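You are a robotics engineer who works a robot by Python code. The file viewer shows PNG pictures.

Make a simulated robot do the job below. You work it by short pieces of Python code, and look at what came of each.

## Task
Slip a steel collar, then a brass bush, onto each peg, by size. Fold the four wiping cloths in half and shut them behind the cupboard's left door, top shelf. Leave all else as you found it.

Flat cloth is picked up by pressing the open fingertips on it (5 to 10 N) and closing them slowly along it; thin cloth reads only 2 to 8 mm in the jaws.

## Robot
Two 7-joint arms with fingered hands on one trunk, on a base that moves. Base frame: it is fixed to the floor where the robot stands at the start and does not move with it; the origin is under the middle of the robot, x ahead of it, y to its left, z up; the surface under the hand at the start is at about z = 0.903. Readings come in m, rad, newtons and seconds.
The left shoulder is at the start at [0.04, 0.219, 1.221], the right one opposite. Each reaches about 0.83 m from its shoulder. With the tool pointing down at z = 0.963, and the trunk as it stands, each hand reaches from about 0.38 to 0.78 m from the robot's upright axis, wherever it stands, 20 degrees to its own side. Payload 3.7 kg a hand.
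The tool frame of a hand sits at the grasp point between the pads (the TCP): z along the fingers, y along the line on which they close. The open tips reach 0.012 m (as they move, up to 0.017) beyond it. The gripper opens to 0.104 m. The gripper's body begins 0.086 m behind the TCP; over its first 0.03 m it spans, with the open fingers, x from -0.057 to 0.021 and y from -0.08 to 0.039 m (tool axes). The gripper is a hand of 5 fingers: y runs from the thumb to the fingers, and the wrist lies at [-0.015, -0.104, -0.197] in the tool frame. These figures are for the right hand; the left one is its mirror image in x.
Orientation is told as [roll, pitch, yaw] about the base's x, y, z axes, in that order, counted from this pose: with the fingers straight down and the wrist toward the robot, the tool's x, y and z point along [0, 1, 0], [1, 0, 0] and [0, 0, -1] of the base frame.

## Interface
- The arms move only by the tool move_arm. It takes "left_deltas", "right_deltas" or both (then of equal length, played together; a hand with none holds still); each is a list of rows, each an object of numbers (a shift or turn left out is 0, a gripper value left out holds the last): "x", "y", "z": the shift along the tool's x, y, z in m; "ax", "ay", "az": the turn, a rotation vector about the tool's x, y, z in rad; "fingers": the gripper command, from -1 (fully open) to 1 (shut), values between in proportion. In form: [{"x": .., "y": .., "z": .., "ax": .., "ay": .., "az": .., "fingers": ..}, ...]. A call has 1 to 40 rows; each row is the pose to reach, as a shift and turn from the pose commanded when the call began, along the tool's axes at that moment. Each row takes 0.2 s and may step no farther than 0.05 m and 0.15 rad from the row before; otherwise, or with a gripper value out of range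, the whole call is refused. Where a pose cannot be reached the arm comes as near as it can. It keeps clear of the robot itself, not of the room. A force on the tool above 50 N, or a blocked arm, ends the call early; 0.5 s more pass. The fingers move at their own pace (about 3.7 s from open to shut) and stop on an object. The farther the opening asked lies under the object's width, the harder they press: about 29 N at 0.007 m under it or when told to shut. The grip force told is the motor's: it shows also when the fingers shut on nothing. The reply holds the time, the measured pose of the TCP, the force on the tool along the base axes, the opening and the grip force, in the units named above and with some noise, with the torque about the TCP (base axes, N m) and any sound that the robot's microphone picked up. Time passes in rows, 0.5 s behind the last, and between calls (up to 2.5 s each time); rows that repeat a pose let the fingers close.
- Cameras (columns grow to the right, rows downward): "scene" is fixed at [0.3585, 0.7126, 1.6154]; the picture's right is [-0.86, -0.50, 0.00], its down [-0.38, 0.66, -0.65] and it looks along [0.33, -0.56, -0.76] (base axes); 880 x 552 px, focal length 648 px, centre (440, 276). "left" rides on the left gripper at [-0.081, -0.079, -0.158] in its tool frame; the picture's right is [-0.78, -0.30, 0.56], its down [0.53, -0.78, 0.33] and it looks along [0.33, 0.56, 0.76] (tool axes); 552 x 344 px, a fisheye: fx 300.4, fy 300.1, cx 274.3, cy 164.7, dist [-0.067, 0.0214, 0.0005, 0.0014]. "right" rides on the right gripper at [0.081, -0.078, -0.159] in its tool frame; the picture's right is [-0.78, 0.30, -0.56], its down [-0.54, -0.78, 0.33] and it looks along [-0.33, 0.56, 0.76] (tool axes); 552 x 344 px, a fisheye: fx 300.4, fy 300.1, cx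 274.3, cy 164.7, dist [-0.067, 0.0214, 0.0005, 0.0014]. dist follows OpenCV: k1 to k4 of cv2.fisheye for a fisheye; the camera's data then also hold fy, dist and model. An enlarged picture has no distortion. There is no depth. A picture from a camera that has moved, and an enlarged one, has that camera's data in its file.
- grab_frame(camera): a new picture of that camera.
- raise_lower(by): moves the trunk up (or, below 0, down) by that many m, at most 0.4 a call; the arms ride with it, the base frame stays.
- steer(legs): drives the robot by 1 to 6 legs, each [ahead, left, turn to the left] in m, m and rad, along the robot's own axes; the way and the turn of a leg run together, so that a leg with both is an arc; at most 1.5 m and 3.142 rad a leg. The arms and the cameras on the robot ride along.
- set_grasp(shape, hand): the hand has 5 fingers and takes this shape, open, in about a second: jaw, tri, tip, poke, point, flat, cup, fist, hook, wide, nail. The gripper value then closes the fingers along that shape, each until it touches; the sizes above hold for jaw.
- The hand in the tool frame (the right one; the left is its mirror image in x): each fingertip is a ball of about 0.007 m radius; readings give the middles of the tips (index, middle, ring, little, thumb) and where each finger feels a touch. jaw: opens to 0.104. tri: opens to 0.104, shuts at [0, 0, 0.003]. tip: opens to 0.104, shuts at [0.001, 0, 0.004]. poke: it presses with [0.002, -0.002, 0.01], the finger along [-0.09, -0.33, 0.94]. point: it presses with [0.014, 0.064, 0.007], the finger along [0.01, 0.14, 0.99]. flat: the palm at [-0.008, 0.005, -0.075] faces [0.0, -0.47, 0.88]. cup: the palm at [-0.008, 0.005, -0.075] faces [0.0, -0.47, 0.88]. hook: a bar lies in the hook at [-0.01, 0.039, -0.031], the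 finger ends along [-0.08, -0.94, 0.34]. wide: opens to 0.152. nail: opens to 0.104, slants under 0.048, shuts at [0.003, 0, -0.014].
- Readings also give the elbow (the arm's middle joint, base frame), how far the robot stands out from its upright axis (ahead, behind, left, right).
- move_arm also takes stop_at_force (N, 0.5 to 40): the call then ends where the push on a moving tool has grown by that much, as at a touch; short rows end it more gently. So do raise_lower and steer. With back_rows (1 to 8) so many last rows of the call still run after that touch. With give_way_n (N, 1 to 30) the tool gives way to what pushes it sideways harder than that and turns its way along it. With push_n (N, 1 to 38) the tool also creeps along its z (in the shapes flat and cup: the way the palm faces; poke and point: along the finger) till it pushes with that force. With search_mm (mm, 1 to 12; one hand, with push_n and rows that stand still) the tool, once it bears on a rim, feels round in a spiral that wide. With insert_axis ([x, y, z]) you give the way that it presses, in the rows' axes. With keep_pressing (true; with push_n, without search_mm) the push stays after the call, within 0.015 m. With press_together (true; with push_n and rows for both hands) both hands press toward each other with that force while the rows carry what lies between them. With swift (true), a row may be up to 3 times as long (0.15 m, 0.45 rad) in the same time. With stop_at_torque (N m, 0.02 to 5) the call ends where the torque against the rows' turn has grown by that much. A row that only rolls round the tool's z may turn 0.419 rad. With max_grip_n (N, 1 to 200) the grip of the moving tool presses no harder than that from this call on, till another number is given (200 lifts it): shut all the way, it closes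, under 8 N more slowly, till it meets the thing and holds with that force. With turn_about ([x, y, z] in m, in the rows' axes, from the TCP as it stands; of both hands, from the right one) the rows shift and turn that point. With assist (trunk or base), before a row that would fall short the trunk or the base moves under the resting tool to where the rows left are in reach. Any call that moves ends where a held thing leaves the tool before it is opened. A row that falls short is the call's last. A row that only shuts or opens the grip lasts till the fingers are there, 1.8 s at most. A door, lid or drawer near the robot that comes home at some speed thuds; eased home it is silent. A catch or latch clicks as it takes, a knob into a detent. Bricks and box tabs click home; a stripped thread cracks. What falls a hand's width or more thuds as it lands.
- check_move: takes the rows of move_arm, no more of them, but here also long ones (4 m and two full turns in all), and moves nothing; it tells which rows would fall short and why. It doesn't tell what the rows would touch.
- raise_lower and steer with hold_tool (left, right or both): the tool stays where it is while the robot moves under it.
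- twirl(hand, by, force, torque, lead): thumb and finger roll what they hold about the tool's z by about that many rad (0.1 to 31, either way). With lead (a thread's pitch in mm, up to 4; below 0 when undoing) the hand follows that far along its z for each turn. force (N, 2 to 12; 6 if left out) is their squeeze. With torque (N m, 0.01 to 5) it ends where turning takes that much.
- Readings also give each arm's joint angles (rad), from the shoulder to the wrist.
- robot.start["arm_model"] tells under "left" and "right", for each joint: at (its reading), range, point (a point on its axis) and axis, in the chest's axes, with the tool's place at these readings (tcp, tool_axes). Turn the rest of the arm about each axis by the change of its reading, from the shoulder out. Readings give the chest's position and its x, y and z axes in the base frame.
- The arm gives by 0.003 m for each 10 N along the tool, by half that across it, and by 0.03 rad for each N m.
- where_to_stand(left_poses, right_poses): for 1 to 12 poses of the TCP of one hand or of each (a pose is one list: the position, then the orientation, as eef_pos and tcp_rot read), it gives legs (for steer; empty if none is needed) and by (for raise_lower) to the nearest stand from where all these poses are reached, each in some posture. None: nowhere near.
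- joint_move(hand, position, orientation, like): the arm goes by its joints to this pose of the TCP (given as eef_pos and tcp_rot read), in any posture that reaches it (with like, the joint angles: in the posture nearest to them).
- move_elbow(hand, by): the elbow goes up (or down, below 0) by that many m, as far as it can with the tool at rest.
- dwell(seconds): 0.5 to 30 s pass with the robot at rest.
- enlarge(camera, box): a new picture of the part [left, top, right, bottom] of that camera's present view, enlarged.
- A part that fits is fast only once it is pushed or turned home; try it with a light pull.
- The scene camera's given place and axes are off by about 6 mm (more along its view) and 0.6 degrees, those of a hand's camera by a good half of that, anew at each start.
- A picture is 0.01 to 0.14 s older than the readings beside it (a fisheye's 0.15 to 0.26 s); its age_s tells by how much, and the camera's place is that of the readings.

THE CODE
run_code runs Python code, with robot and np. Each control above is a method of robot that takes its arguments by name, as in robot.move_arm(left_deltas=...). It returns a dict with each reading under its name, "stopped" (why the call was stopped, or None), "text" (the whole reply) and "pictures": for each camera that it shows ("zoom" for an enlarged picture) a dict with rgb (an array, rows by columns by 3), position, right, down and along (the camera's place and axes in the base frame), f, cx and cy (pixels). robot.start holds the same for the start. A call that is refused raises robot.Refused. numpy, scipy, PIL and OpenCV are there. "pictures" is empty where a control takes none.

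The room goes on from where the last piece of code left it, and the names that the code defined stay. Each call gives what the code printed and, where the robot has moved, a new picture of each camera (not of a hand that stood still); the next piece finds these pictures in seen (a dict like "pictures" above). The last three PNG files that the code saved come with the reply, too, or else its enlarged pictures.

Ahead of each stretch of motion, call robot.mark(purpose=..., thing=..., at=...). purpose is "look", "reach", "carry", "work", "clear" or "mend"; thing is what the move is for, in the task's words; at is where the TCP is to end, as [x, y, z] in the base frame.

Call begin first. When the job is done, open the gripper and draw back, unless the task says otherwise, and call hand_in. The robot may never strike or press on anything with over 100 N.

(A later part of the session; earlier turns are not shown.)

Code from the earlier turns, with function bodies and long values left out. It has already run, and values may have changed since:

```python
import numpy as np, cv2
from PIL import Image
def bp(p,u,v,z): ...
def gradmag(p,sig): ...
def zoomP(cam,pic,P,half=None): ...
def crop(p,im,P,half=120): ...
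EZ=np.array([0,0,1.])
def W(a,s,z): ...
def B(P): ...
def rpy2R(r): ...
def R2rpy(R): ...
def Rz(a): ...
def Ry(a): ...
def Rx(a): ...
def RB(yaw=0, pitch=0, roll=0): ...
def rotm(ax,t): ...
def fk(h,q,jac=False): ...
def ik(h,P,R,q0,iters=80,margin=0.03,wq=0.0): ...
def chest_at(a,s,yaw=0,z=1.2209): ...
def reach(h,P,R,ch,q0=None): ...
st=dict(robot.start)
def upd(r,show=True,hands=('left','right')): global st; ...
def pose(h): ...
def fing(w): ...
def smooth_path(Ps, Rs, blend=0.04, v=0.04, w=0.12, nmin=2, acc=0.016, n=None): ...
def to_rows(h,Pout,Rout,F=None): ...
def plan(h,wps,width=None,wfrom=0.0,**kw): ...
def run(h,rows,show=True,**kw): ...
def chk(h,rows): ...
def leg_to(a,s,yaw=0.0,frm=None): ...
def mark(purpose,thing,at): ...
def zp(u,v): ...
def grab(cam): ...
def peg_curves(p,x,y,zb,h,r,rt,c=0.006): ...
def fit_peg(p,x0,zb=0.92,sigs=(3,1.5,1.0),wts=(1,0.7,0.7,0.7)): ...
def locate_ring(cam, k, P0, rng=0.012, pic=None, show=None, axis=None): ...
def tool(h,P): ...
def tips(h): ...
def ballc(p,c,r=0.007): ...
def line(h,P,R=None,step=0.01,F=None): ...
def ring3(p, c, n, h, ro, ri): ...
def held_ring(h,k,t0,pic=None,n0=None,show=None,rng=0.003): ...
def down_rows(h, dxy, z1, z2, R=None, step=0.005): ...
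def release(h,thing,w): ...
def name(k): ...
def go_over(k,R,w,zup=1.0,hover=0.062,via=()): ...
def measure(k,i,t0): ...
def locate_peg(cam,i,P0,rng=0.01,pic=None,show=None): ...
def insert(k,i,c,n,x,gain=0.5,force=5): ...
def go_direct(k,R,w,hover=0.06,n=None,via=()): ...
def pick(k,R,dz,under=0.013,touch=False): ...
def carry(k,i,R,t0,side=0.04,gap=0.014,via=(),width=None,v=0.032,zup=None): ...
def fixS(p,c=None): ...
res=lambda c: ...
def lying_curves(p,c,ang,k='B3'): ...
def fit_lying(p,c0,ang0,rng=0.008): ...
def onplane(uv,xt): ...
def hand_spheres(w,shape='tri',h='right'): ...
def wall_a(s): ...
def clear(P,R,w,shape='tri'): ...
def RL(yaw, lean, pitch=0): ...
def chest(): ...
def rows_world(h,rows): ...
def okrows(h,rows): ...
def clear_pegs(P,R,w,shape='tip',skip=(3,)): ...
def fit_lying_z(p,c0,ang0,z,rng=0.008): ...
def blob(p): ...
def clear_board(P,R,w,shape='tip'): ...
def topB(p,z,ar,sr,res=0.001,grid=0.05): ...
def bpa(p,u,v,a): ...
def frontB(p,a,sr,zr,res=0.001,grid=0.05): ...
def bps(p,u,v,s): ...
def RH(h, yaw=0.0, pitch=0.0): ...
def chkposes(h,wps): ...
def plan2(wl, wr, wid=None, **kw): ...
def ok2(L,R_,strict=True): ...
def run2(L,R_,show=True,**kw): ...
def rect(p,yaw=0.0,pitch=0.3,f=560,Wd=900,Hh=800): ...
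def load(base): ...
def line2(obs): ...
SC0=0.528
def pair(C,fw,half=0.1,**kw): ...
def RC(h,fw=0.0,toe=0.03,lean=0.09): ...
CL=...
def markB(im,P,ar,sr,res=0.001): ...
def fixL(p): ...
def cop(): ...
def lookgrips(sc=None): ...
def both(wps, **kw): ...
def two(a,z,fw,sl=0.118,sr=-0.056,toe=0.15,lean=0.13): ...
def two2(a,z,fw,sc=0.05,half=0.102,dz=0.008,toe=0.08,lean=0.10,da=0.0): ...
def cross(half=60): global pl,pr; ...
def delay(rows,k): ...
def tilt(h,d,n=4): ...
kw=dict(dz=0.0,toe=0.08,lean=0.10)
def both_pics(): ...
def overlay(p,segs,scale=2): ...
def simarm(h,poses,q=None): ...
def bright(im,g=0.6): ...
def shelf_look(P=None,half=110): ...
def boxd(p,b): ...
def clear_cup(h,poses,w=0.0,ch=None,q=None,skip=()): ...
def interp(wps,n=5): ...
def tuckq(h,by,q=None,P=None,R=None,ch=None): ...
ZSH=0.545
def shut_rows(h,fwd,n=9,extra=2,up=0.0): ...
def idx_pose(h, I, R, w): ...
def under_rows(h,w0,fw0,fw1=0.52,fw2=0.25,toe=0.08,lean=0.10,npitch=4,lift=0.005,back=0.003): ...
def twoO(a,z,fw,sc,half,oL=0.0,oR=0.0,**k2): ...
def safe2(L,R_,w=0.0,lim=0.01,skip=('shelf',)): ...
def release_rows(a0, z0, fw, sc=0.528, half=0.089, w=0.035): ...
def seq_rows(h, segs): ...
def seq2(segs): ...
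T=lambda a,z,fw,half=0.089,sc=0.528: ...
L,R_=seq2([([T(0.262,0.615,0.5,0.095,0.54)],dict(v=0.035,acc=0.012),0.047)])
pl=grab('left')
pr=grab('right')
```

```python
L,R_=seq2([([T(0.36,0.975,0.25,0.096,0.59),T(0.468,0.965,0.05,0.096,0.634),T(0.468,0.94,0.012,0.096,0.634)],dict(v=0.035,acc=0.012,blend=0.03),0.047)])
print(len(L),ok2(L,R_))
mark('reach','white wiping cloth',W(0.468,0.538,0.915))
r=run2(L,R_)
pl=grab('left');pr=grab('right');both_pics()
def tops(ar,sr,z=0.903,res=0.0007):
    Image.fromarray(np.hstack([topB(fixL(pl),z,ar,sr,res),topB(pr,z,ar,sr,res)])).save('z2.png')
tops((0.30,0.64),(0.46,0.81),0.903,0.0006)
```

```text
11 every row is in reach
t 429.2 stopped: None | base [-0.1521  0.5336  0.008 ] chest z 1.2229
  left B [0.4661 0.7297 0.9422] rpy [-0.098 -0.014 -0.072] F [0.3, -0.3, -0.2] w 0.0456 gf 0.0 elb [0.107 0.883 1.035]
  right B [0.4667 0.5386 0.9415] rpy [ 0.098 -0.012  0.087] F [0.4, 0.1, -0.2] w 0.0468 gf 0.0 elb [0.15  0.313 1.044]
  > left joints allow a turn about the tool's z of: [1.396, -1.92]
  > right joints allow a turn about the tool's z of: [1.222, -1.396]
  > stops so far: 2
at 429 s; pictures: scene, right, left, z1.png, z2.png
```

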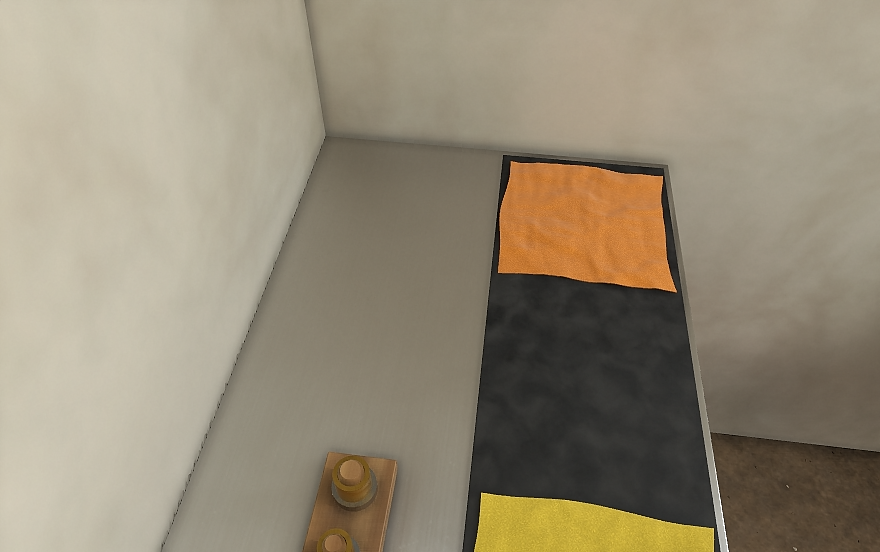

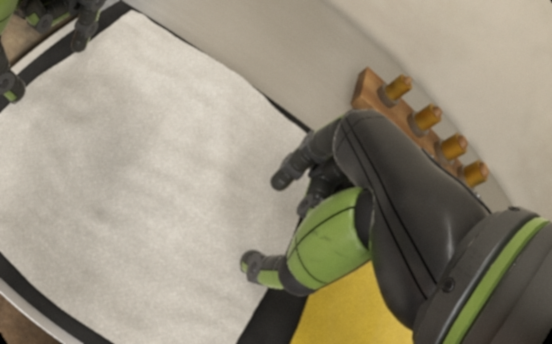

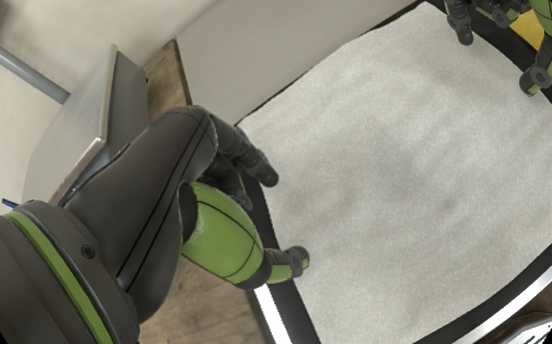

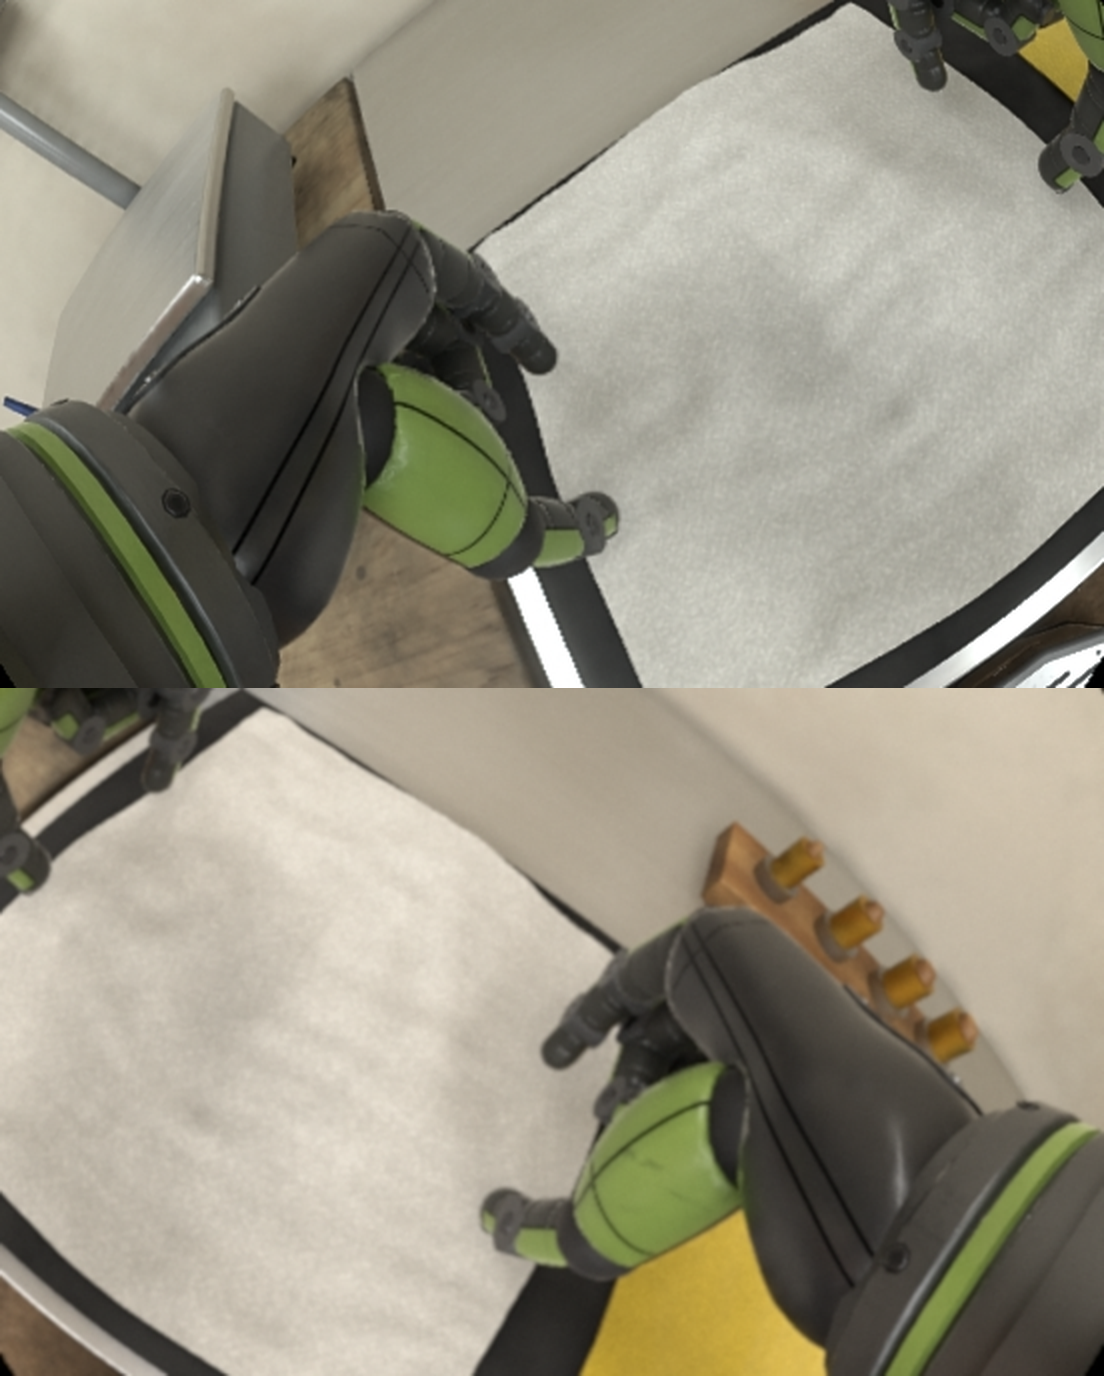

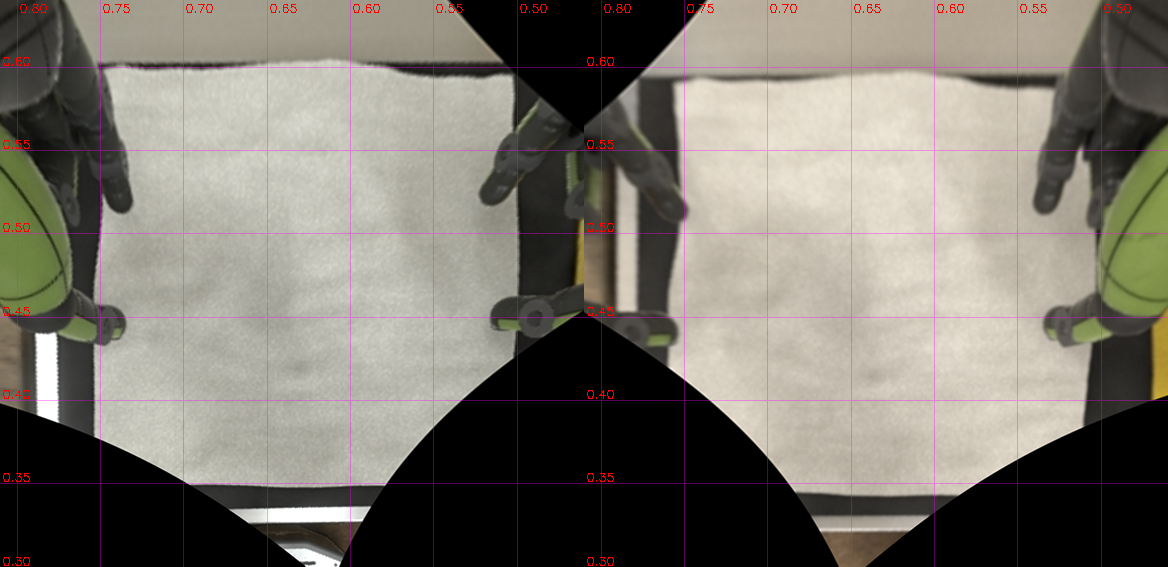

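```python
def set_down(aL,sL,aR,sR,z=0.9185,fwL=0.015,fwR=0.002,push=6,n=5):
    L,R_=plan2([(W(aL,sL,z-0.002),RC('left',fwL,0.08,0.10))],[(W(aR,sR,z),RC('right',fwR,0.08,0.10))],v=0.015,acc=0.008)
    ok2(L,R_);r=run2(L,R_,False)
    r=run2([dict() for _ in range(n)],[dict() for _ in range(n)],push_n=push);cop()
    for h in ('left','right'): print(h,np.array([B(t) for t in tips(h)])[[0,4]].round(4))
mark('reach','white wiping cloth',W(0.465,0.535,0.914))
set_down(0.472,0.723,0.466,0.535)
cross(60);tops((0.30,0.64),(0.46,0.81),0.903,0.0006)
```

```text
t 431.6 stopped: None | base [-0.1521  0.5336  0.008 ] chest z 1.223
  left B [0.4728 0.7227 0.9141] rpy [-0.096 -0.014 -0.074] F [-0.4, 0.5, 6.1] w 0.046 gf 0.0 elb [0.107 0.872 1.027]
  right B [0.466  0.5354 0.9137] rpy [ 0.098 -0.002  0.095] F [0.6, -0.8, 6.7] w 0.0472 gf 0.1 elb [0.143 0.311 1.035]
  > left joints allow a turn about the tool's z of: [1.396, -1.745]
  > right joints allow a turn about the tool's z of: [1.222, -1.396]
  > stops so far: 2
left Fz 6.1 centre of push: a -0.029 s 0.010
right Fz 6.7 centre of push: a -0.038 s -0.005
left [[0.5042 0.7197 0.9108]
 [0.4405 0.725  0.9106]]
right [[0.4965 0.5384 0.9104]
 [0.4352 0.5314 0.9111]]
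at 432 s; pictures: scene, right, left, z3.png, z2.png
```

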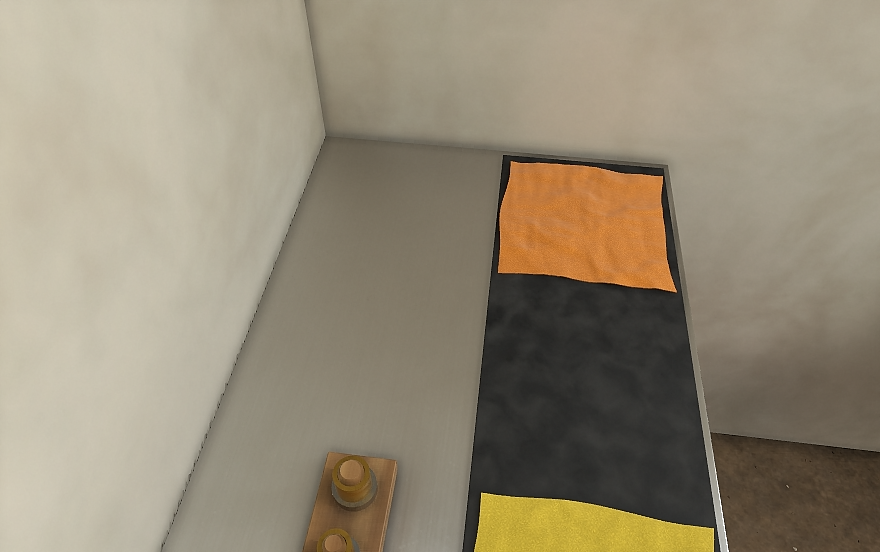

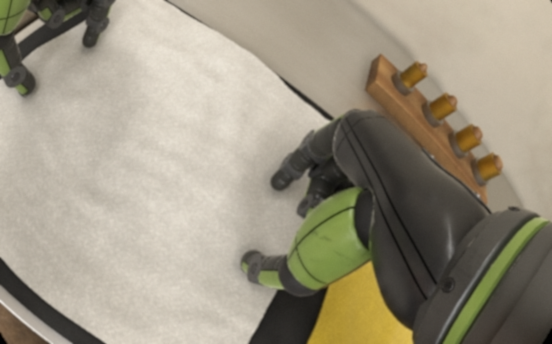

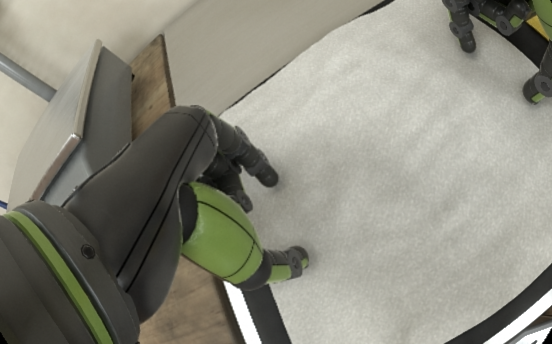

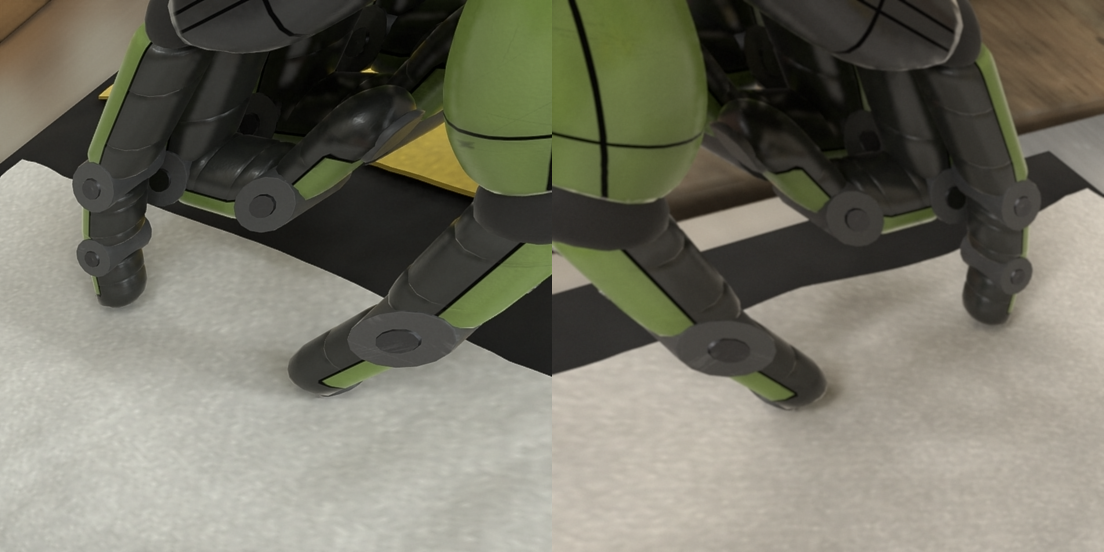

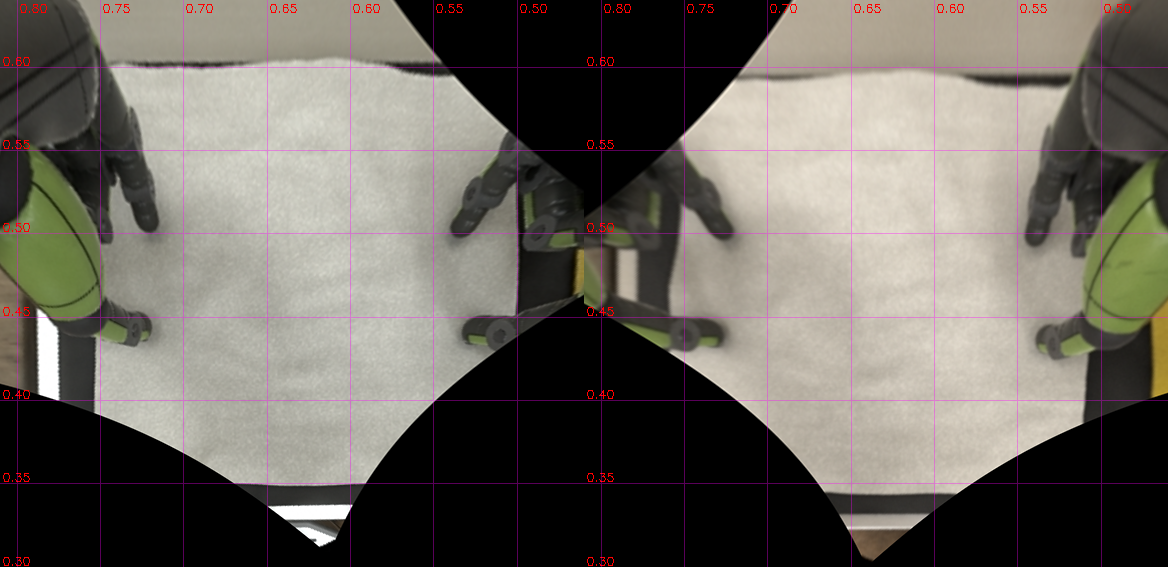

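```python
r=run2(tilt('left',0.025,3),tilt('right',0.025,3),push_n=6);cop()
for h in ('left','right'): print(h,np.array([B(t) for t in tips(h)])[[0,4]].round(4))
```

```text
t 432.7 stopped: None | base [-0.1521  0.5336  0.008 ] chest z 1.2229
  left B [0.4736 0.7216 0.9139] rpy [-0.103  0.    -0.071] F [-0.4, 0.1, 5.9] w 0.0468 gf 0.1 elb [0.108 0.87  1.029]
  right B [0.4664 0.5357 0.9138] rpy [0.105 0.018 0.09 ] F [1.0, -0.4, 5.9] w 0.0464 gf 0.0 elb [0.145 0.314 1.037]
  > left joints allow a turn about the tool's z of: [1.222, -1.745]
  > right joints allow a turn about the tool's z of: [1.222, -1.396]
  > stops so far: 2
left Fz 5.9 centre of push: a 0.030 s 0.002
right Fz 5.9 centre of push: a 0.011 s 0.005
left [[0.5035 0.7196 0.91  ]
 [0.4412 0.7238 0.9109]]
right [[0.4967 0.5394 0.9093]
 [0.4352 0.5332 0.9105]]
at 433 s; pictures: scene
```

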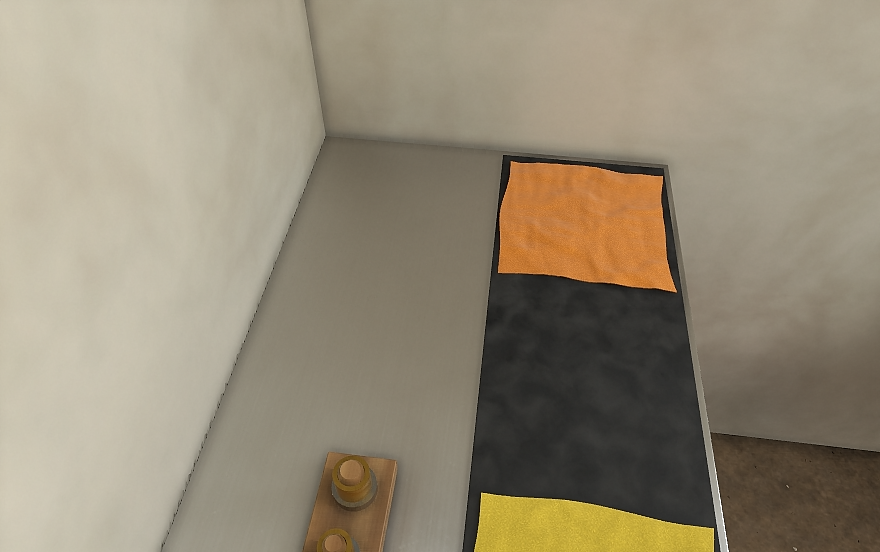

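```python
t_=dict(tilt('left',-0.008,1)[0]);t_['z']+=0.0005
Lr=[dict(t_)]+[dict(t_,fingers=1.0) for _ in range(3)]
Rr=[dict()]+[dict(fingers=1.0) for _ in range(3)]
mark('work','white wiping cloth',pose('right')[0])
r=run2(Lr,Rr,max_grip_n=12)
print(np.array(st['left_fingertips'])[[0,4]],np.array(st['right_fingertips'])[[0,4]])
cross(40);both_pics();tops((0.30,0.64),(0.46,0.81),0.903,0.0006)
```

```text
t 435.5 stopped: stopped in row 4 (left hand): the held thing left the tool; the commanded pose is now the measured one | base [-0.1521  0.5336  0.008 ] chest z 1.223
  left B [0.4745 0.7217 0.9147] rpy [-0.105 -0.005 -0.072] F [1.1, 0.8, 2.4] w 0.0133 gf 0.0 elb [0.108 0.87  1.029]
  right B [0.4664 0.5362 0.9124] rpy [0.105 0.024 0.092] F [1.1, 0.2, 2.6] w 0.016 gf 12.4 elb [0.145 0.314 1.037]
  > left joints allow a turn about the tool's z of: [1.222, -1.745]
  > right joints allow a turn about the tool's z of: [1.222, -1.396]
  > stops so far: 2
  > stopped in row 4 (left hand): the held thing left the tool; the commanded pose is now the measured one
[[-0.0015  0.0083  0.005 ]
 [ 0.0012 -0.0236  0.0027]] [[ 0.002   0.0116  0.0032]
 [ 0.0019 -0.002   0.0005]]
at 436 s; pictures: scene, right, left, z3.png, z1.png, z2.png
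```

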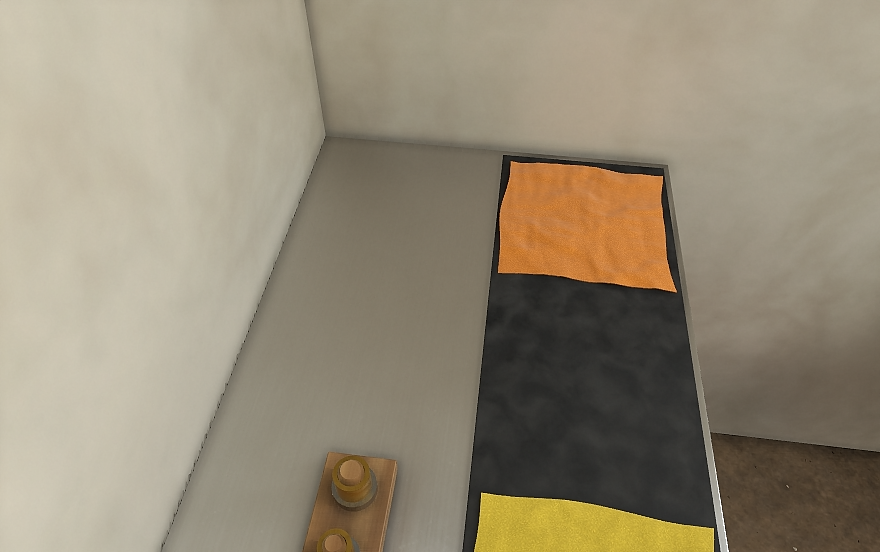

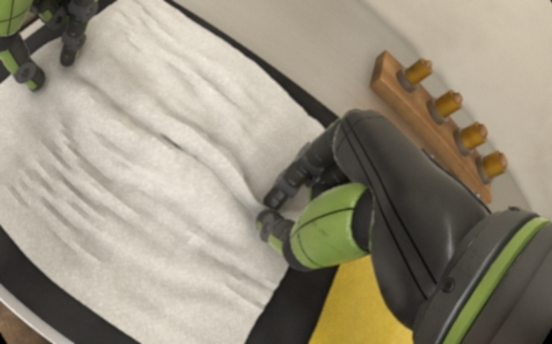

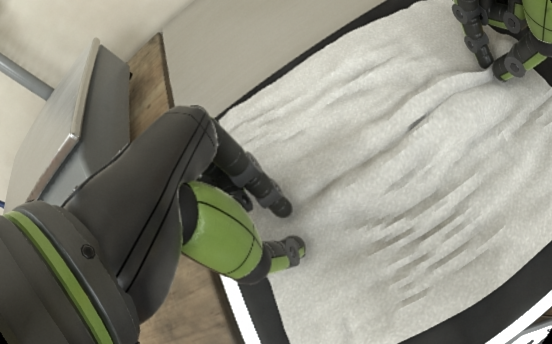

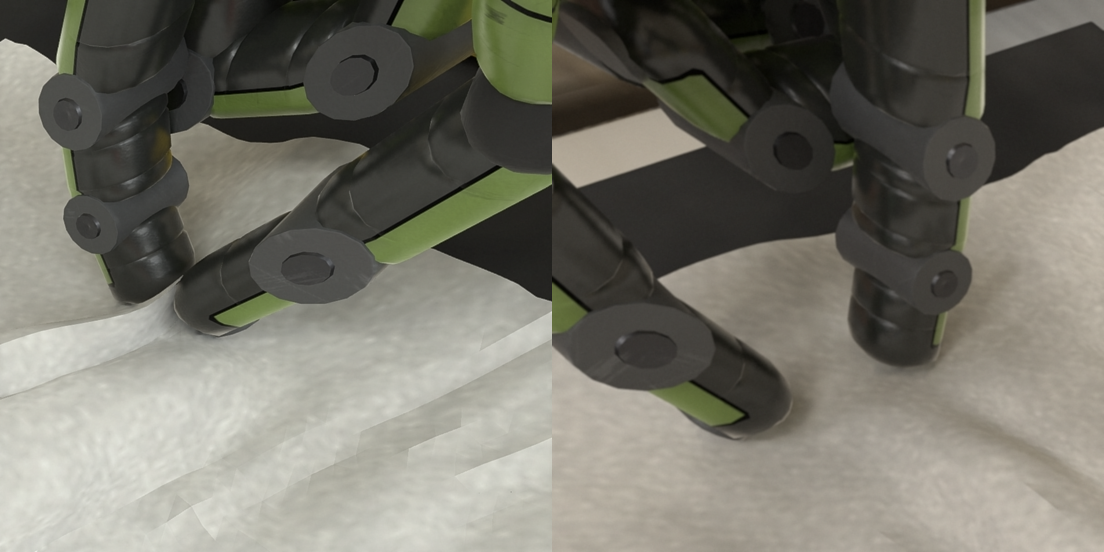

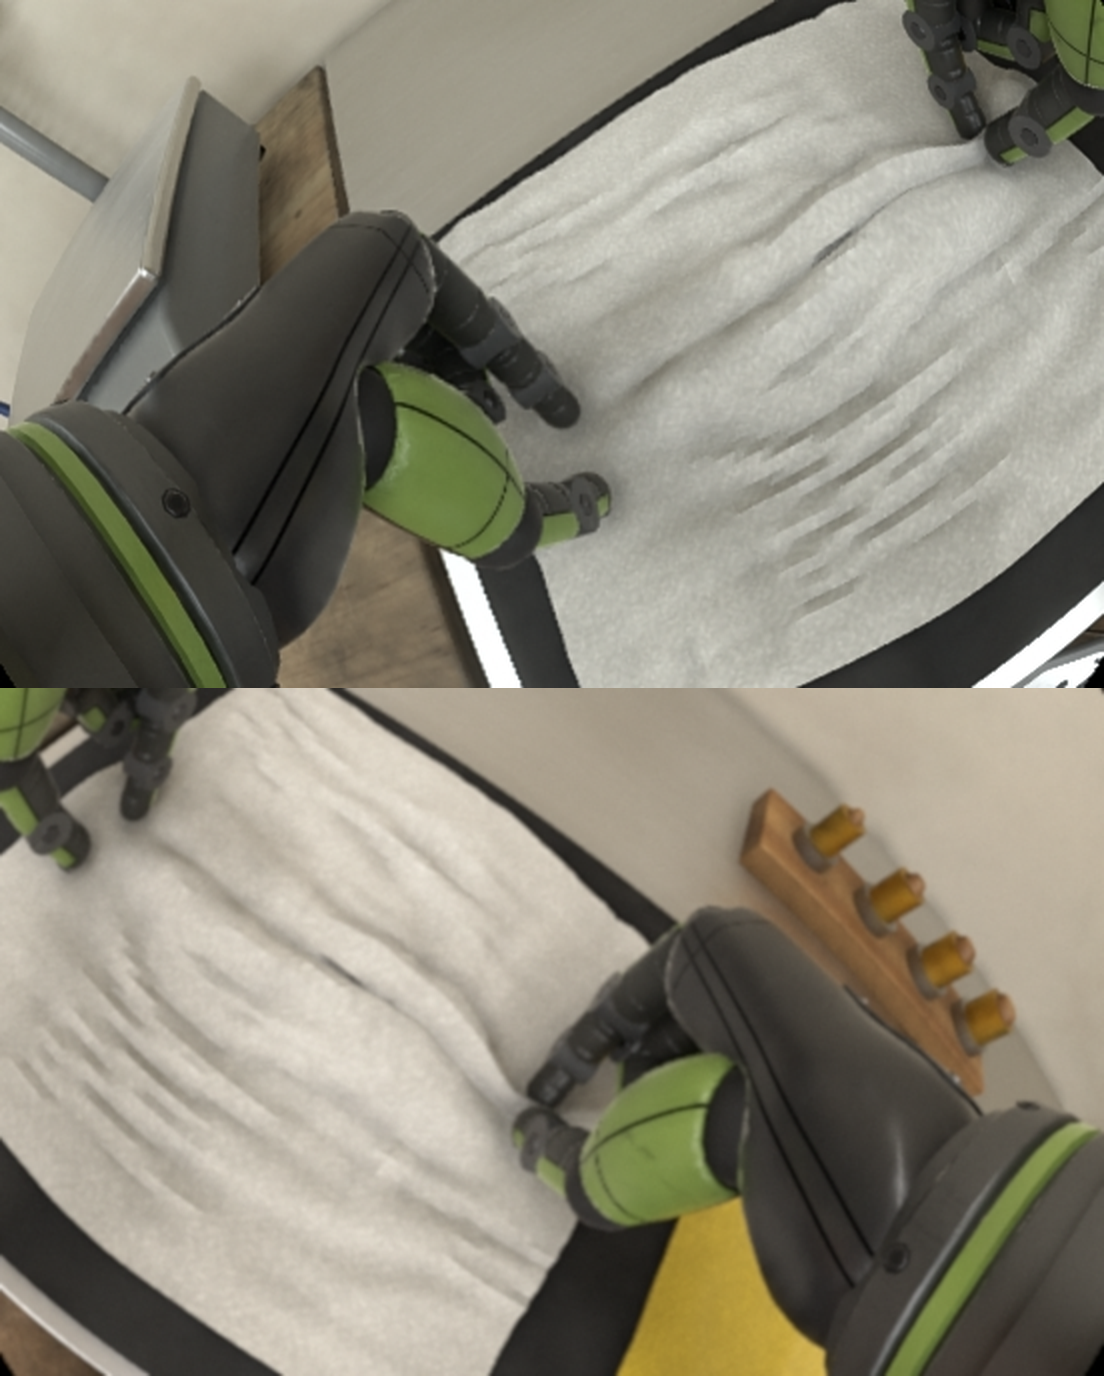

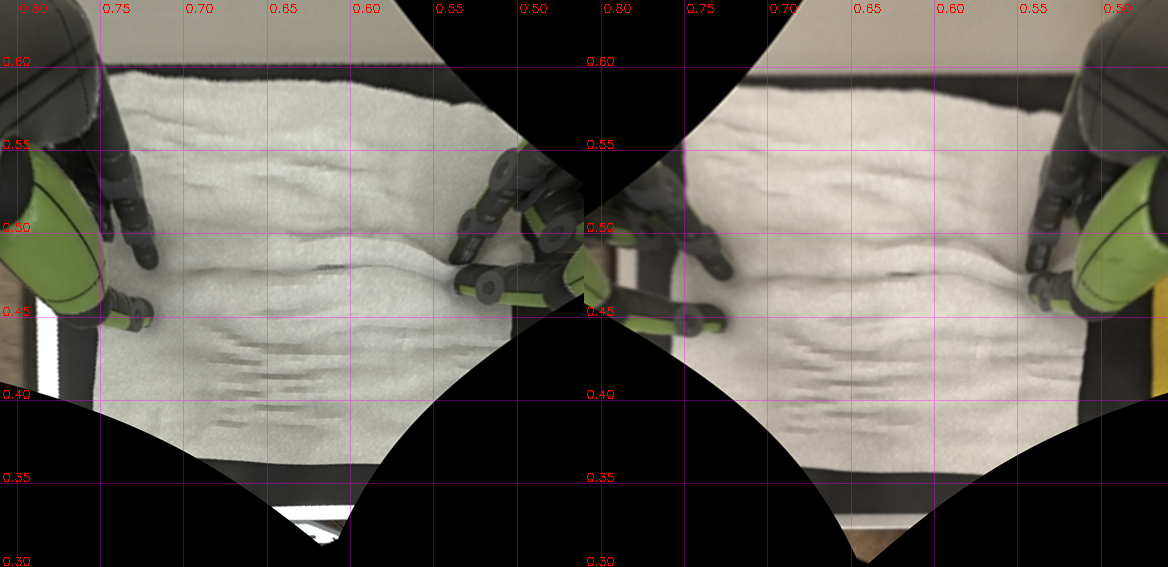

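```python
def TI(aL,sL,aR,sR,z,fw,w,dzL=0.0):
    RL_=RC('left',fw,0.08,0.10);RR_=RC('right',fw,0.08,0.10)
    return (idx_pose('left',W(aL,sL,z+dzL),RL_,w),RL_),(idx_pose('right',W(aR,sR,z),RR_,w),RR_)
PL,RL_=pose('left');PR,RR_=pose('right')
up=((PL+EZ*0.025,RL_),(PR+EZ*0.025,RR_))
L,R_=seq2([([up,TI(0.41,0.728,0.405,0.535,0.965,0.25,0.07),TI(0.388,0.733,0.383,0.53,0.932,0.45,0.07)],dict(v=0.016,acc=0.008,blend=0.02),0.07)])
for rows in (L,R_): rows[0].pop('fingers')
print(len(L),ok2(L,R_))
for h,rows in (('left',L),('right',R_)):
    e,q,b=clear_cup(h,rows_world(h,rows)[3:],0.07);print(h,e,b)
mark('reach','white wiping cloth',rows_world('right',R_)[-1][0])
r=run2(L,R_)
for h in ('left','right'): print(h,np.array([B(t) for t in tips(h)])[[0,4]].round(4))
pl=grab('left');pr=grab('right');both_pics();tops((0.28,0.62),(0.46,0.81),0.903,0.0006)
```

```text
14 every row is in reach
left 0.0 {'top': (np.float64(0.004), 'hand4', [0.35, 0.737, 0.92]), 'rail': (np.float64(0.04), 'hand4', [0.348, 0.737, 0.917]), 'ljamb': (np.float64(0.045), 'hand4', [0.348, 0.737, 0.917])}
right 0.0 {'top': (np.float64(0.009), 'hand4', [0.349, 0.527, 0.929]), 'rail': (np.float64(0.044), 'hand4', [0.344, 0.525, 0.917])}
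t 439.2 stopped: None | base [-0.1521  0.5336  0.008 ] chest z 1.2227
  left B [0.3477 0.7376 0.9149] rpy [-0.059 -0.443 -0.082] F [0.3, -0.3, -0.1] w 0.0683 gf 0.1 elb [-0.061  0.941  0.971]
  right B [0.3437 0.5247 0.9156] rpy [ 0.061 -0.45   0.099] F [0.4, -0.3, -0.6] w 0.0698 gf 0.2 elb [0.035 0.234 0.954]
  > left joints allow a turn about the tool's z of: [4.887, -1.396]
  > right joints allow a turn about the tool's z of: [0.873, -4.887]
  > stops so far: 2
left [[0.3883 0.7345 0.9297]
 [0.3101 0.7398 0.8942]]
right [[0.3828 0.5288 0.9297]
 [0.3068 0.5211 0.8941]]
at 439 s; pictures: scene, right, left, z1.png, z2.png
```

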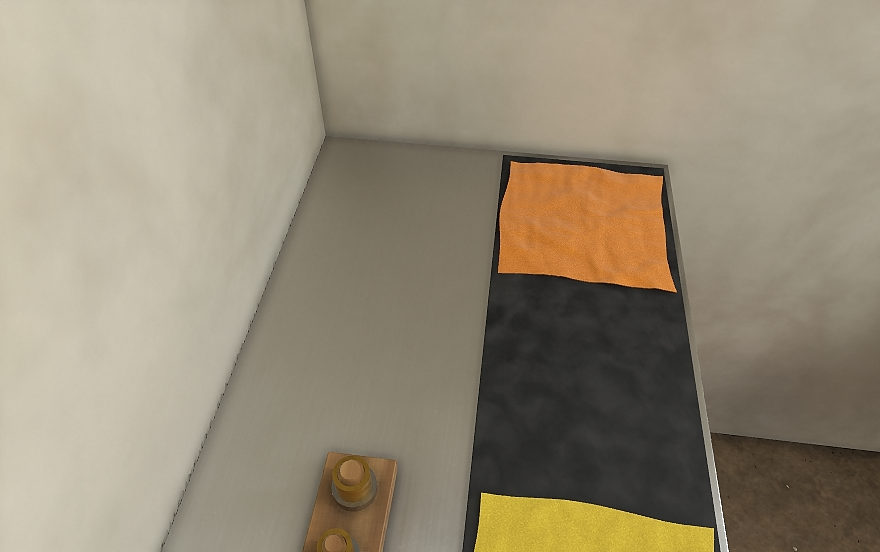

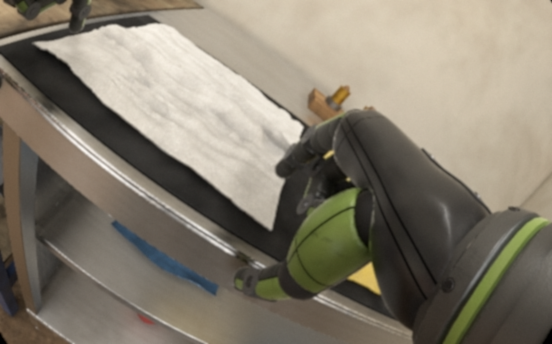

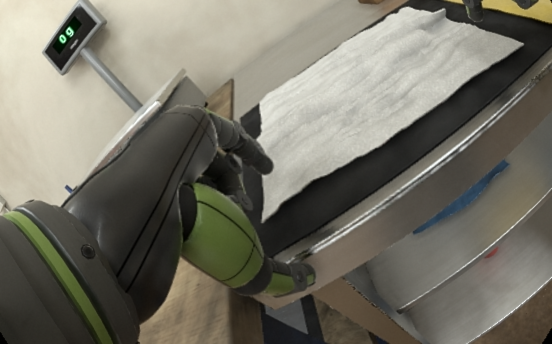

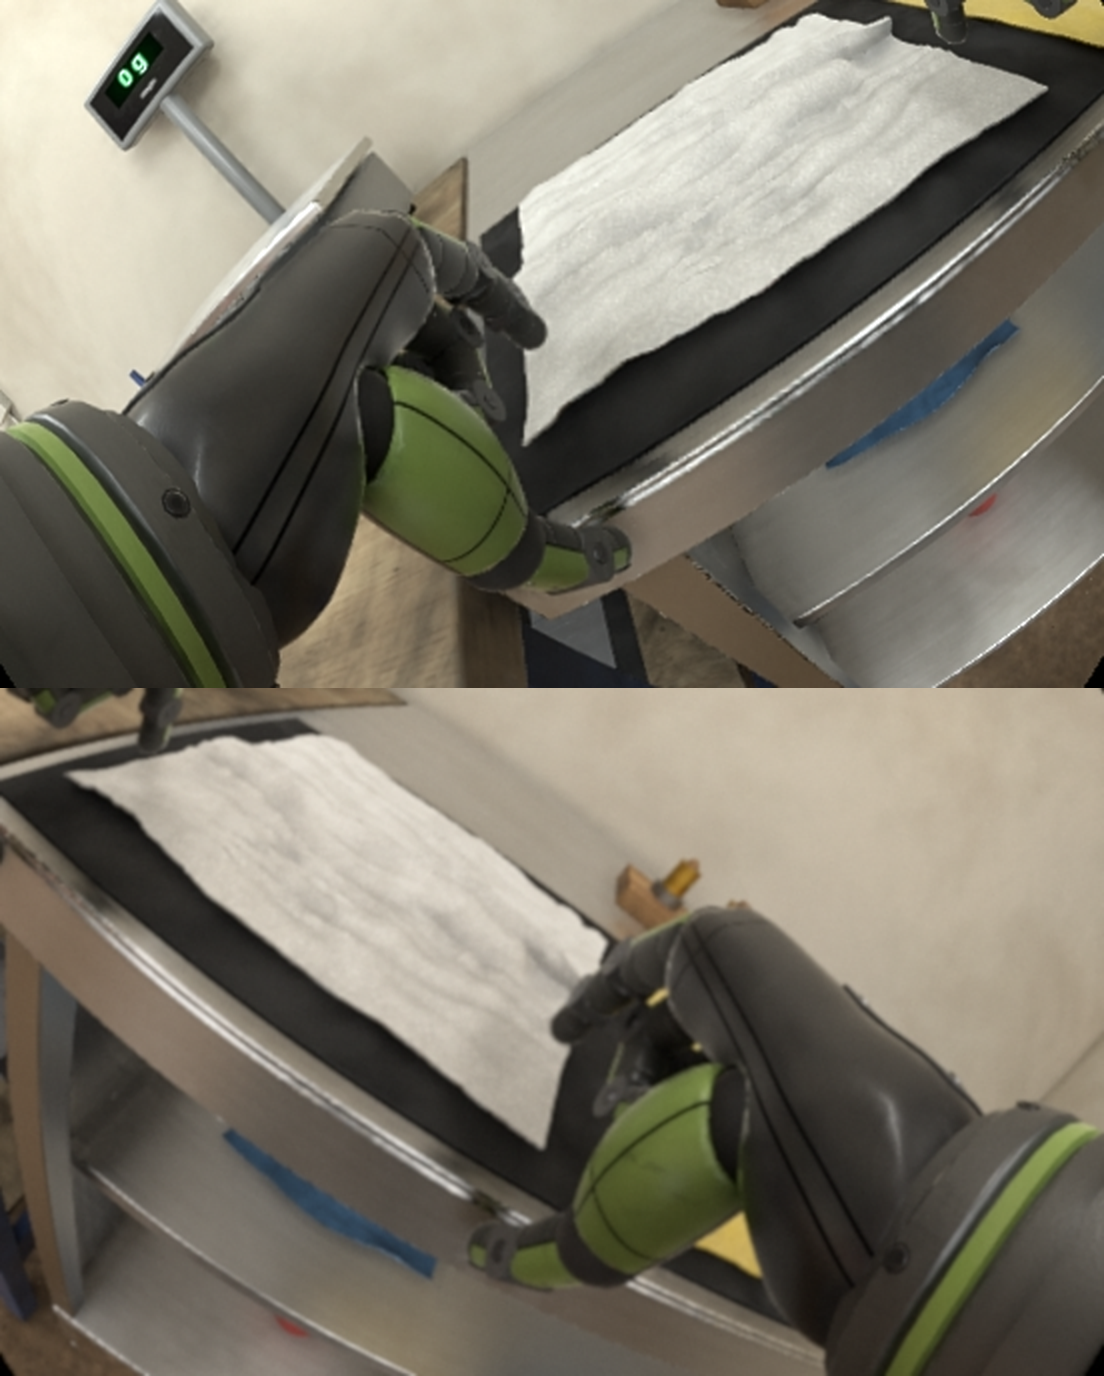

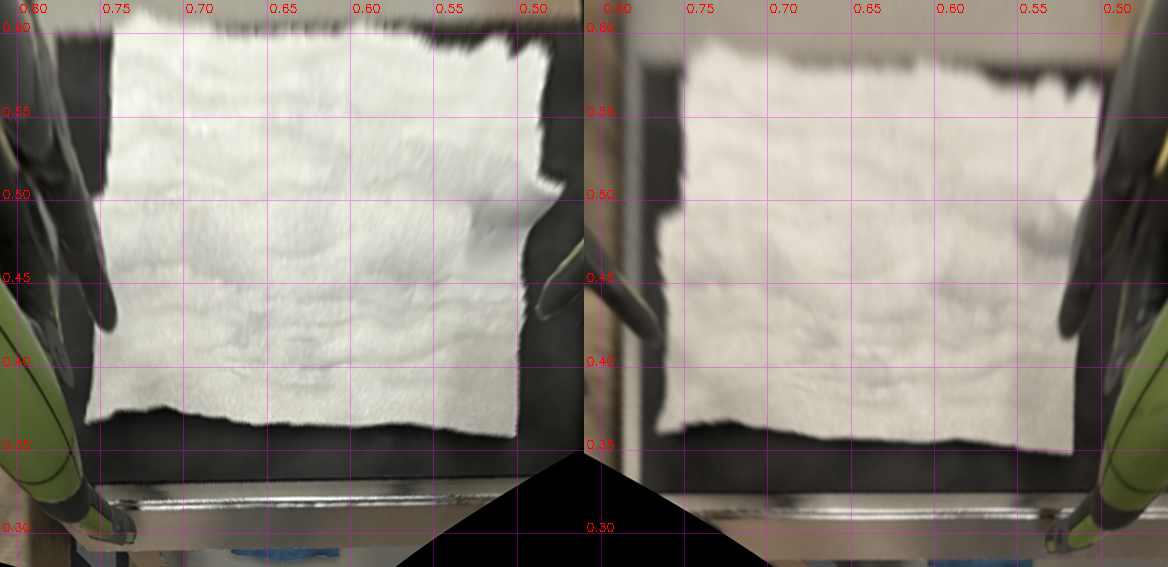

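```python
def rowsI(h,Is,fw,ws,F):
    R=RC(h,fw,0.08,0.10);return to_rows(h,[idx_pose(h,I,R,w) for I,w in zip(Is,ws)],[R]*len(Is),F)
def land(tg,ws,n=5,fw=0.45):
    out=[]
    for h,I1,w1 in zip(('left','right'),tg,ws):
        I0=tips(h)[0];w0=st[h+'_grip_width'];P0,R0=pose(h);I0=I0+(P0-idx_pose(h,I0,R0,w0))
        Is=[];wk=[]
        for k in range(n):
            t=(k+1)/n;w=w0+np.clip(w1-w0,-0.0056*(k+1),0.0056*(k+1));u=(w-w0)/(w1-w0) if abs(w1-w0)>0.004 else t
            I=I0+(I1-I0)*min(u,1);I[2]=I0[2]+(I1[2]-I0[2])*t;Is.append(I);wk.append(w)
        out.append(rowsI(h,Is,fw,wk,[fing(w1)]*n))
    return out
def drag(ends,n=8,pre=2,push=4):
    out=[]
    for h,(a1,s1) in zip(('left','right'),ends):
        I0=tips(h)[0];P0,R0=pose(h);d=W(a1,s1,I0[2])-I0
        ts=[0]*pre+list((1-np.cos(np.pi*np.arange(1,n+1)/n))/2)
        out.append(to_rows(h,[P0+d*t for t in ts],[R0]*len(ts)))
    ok2(*out);return run2(*out,push_n=push)
L,R_=land([W(0.407,0.734,0.9135),W(0.384,0.533,0.9135)],[0.097,0.075],6)
print(ok2(L,R_))
mark('work','white wiping cloth',W(0.29,0.525,0.895))
r=run2(L,R_)
for h in ('left','right'): print(h,np.array([B(t) for t in tips(h)])[[0,4]].round(4))
assert r['stopped'] is None and max(np.abs(st['left_force']).max(),np.abs(st['right_force']).max())<6
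r=drag([(0.334,0.734),(0.331,0.533)])
for h in ('left','right'): print(h,np.array([B(t) for t in tips(h)])[[0,4]].round(4))
pl=grab('left');pr=grab('right');both_pics();tops((0.26,0.60),(0.46,0.81),0.903,0.0006)
```

```text
every row is in reach
t 441.0 stopped: None | base [-0.1521  0.5336  0.008 ] chest z 1.2227
  left B [0.3551 0.7387 0.8932] rpy [-0.059 -0.45  -0.076] F [0.2, -0.1, 0.0] w 0.0955 gf 0.0 elb [-0.065  0.933  0.964]
  right B [0.3421 0.5285 0.897 ] rpy [ 0.063 -0.45   0.099] F [0.1, 0.0, -0.5] w 0.0749 gf 0.1 elb [0.027 0.237 0.949]
  > left joints allow a turn about the tool's z of: [0.873, -1.396]
  > right joints allow a turn about the tool's z of: [0.873, -5.061]
  > stops so far: 2
left [[0.4045 0.7347 0.9125]
 [0.3063 0.742  0.8659]]
right [[0.3843 0.5319 0.9124]
 [0.3026 0.5246 0.8746]]
t 443.5 stopped: None | base [-0.152   0.5336  0.008 ] chest z 1.2226
  left B [0.2954 0.7371 0.8827] rpy [-0.061 -0.471 -0.074] F [5.8, 2.4, 8.8] w 0.0932 gf 0.0 elb [-0.126  0.937  0.963]
  right B [0.2991 0.5306 0.8868] rpy [ 0.066 -0.466  0.094] F [6.2, 1.3, 8.4] w 0.0768 gf 0.1 elb [-0.005  0.232  0.936]
  > left_touch: [[-0.0001, 0.0597, 0.0052], -, -, -, -]
  > left joints allow a turn about the tool's z of: [0.873, -1.047]
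  > right joints allow a turn about the tool's z of: [0.873, -5.411]
  > stops so far: 2
left [[0.3513 0.7329 0.911 ]
 [0.2472 0.7402 0.8544]]
right [[0.3464 0.5341 0.9072]
 [0.2599 0.5269 0.8638]]
at 444 s; pictures: scene, right, left, z1.png, z2.png
```

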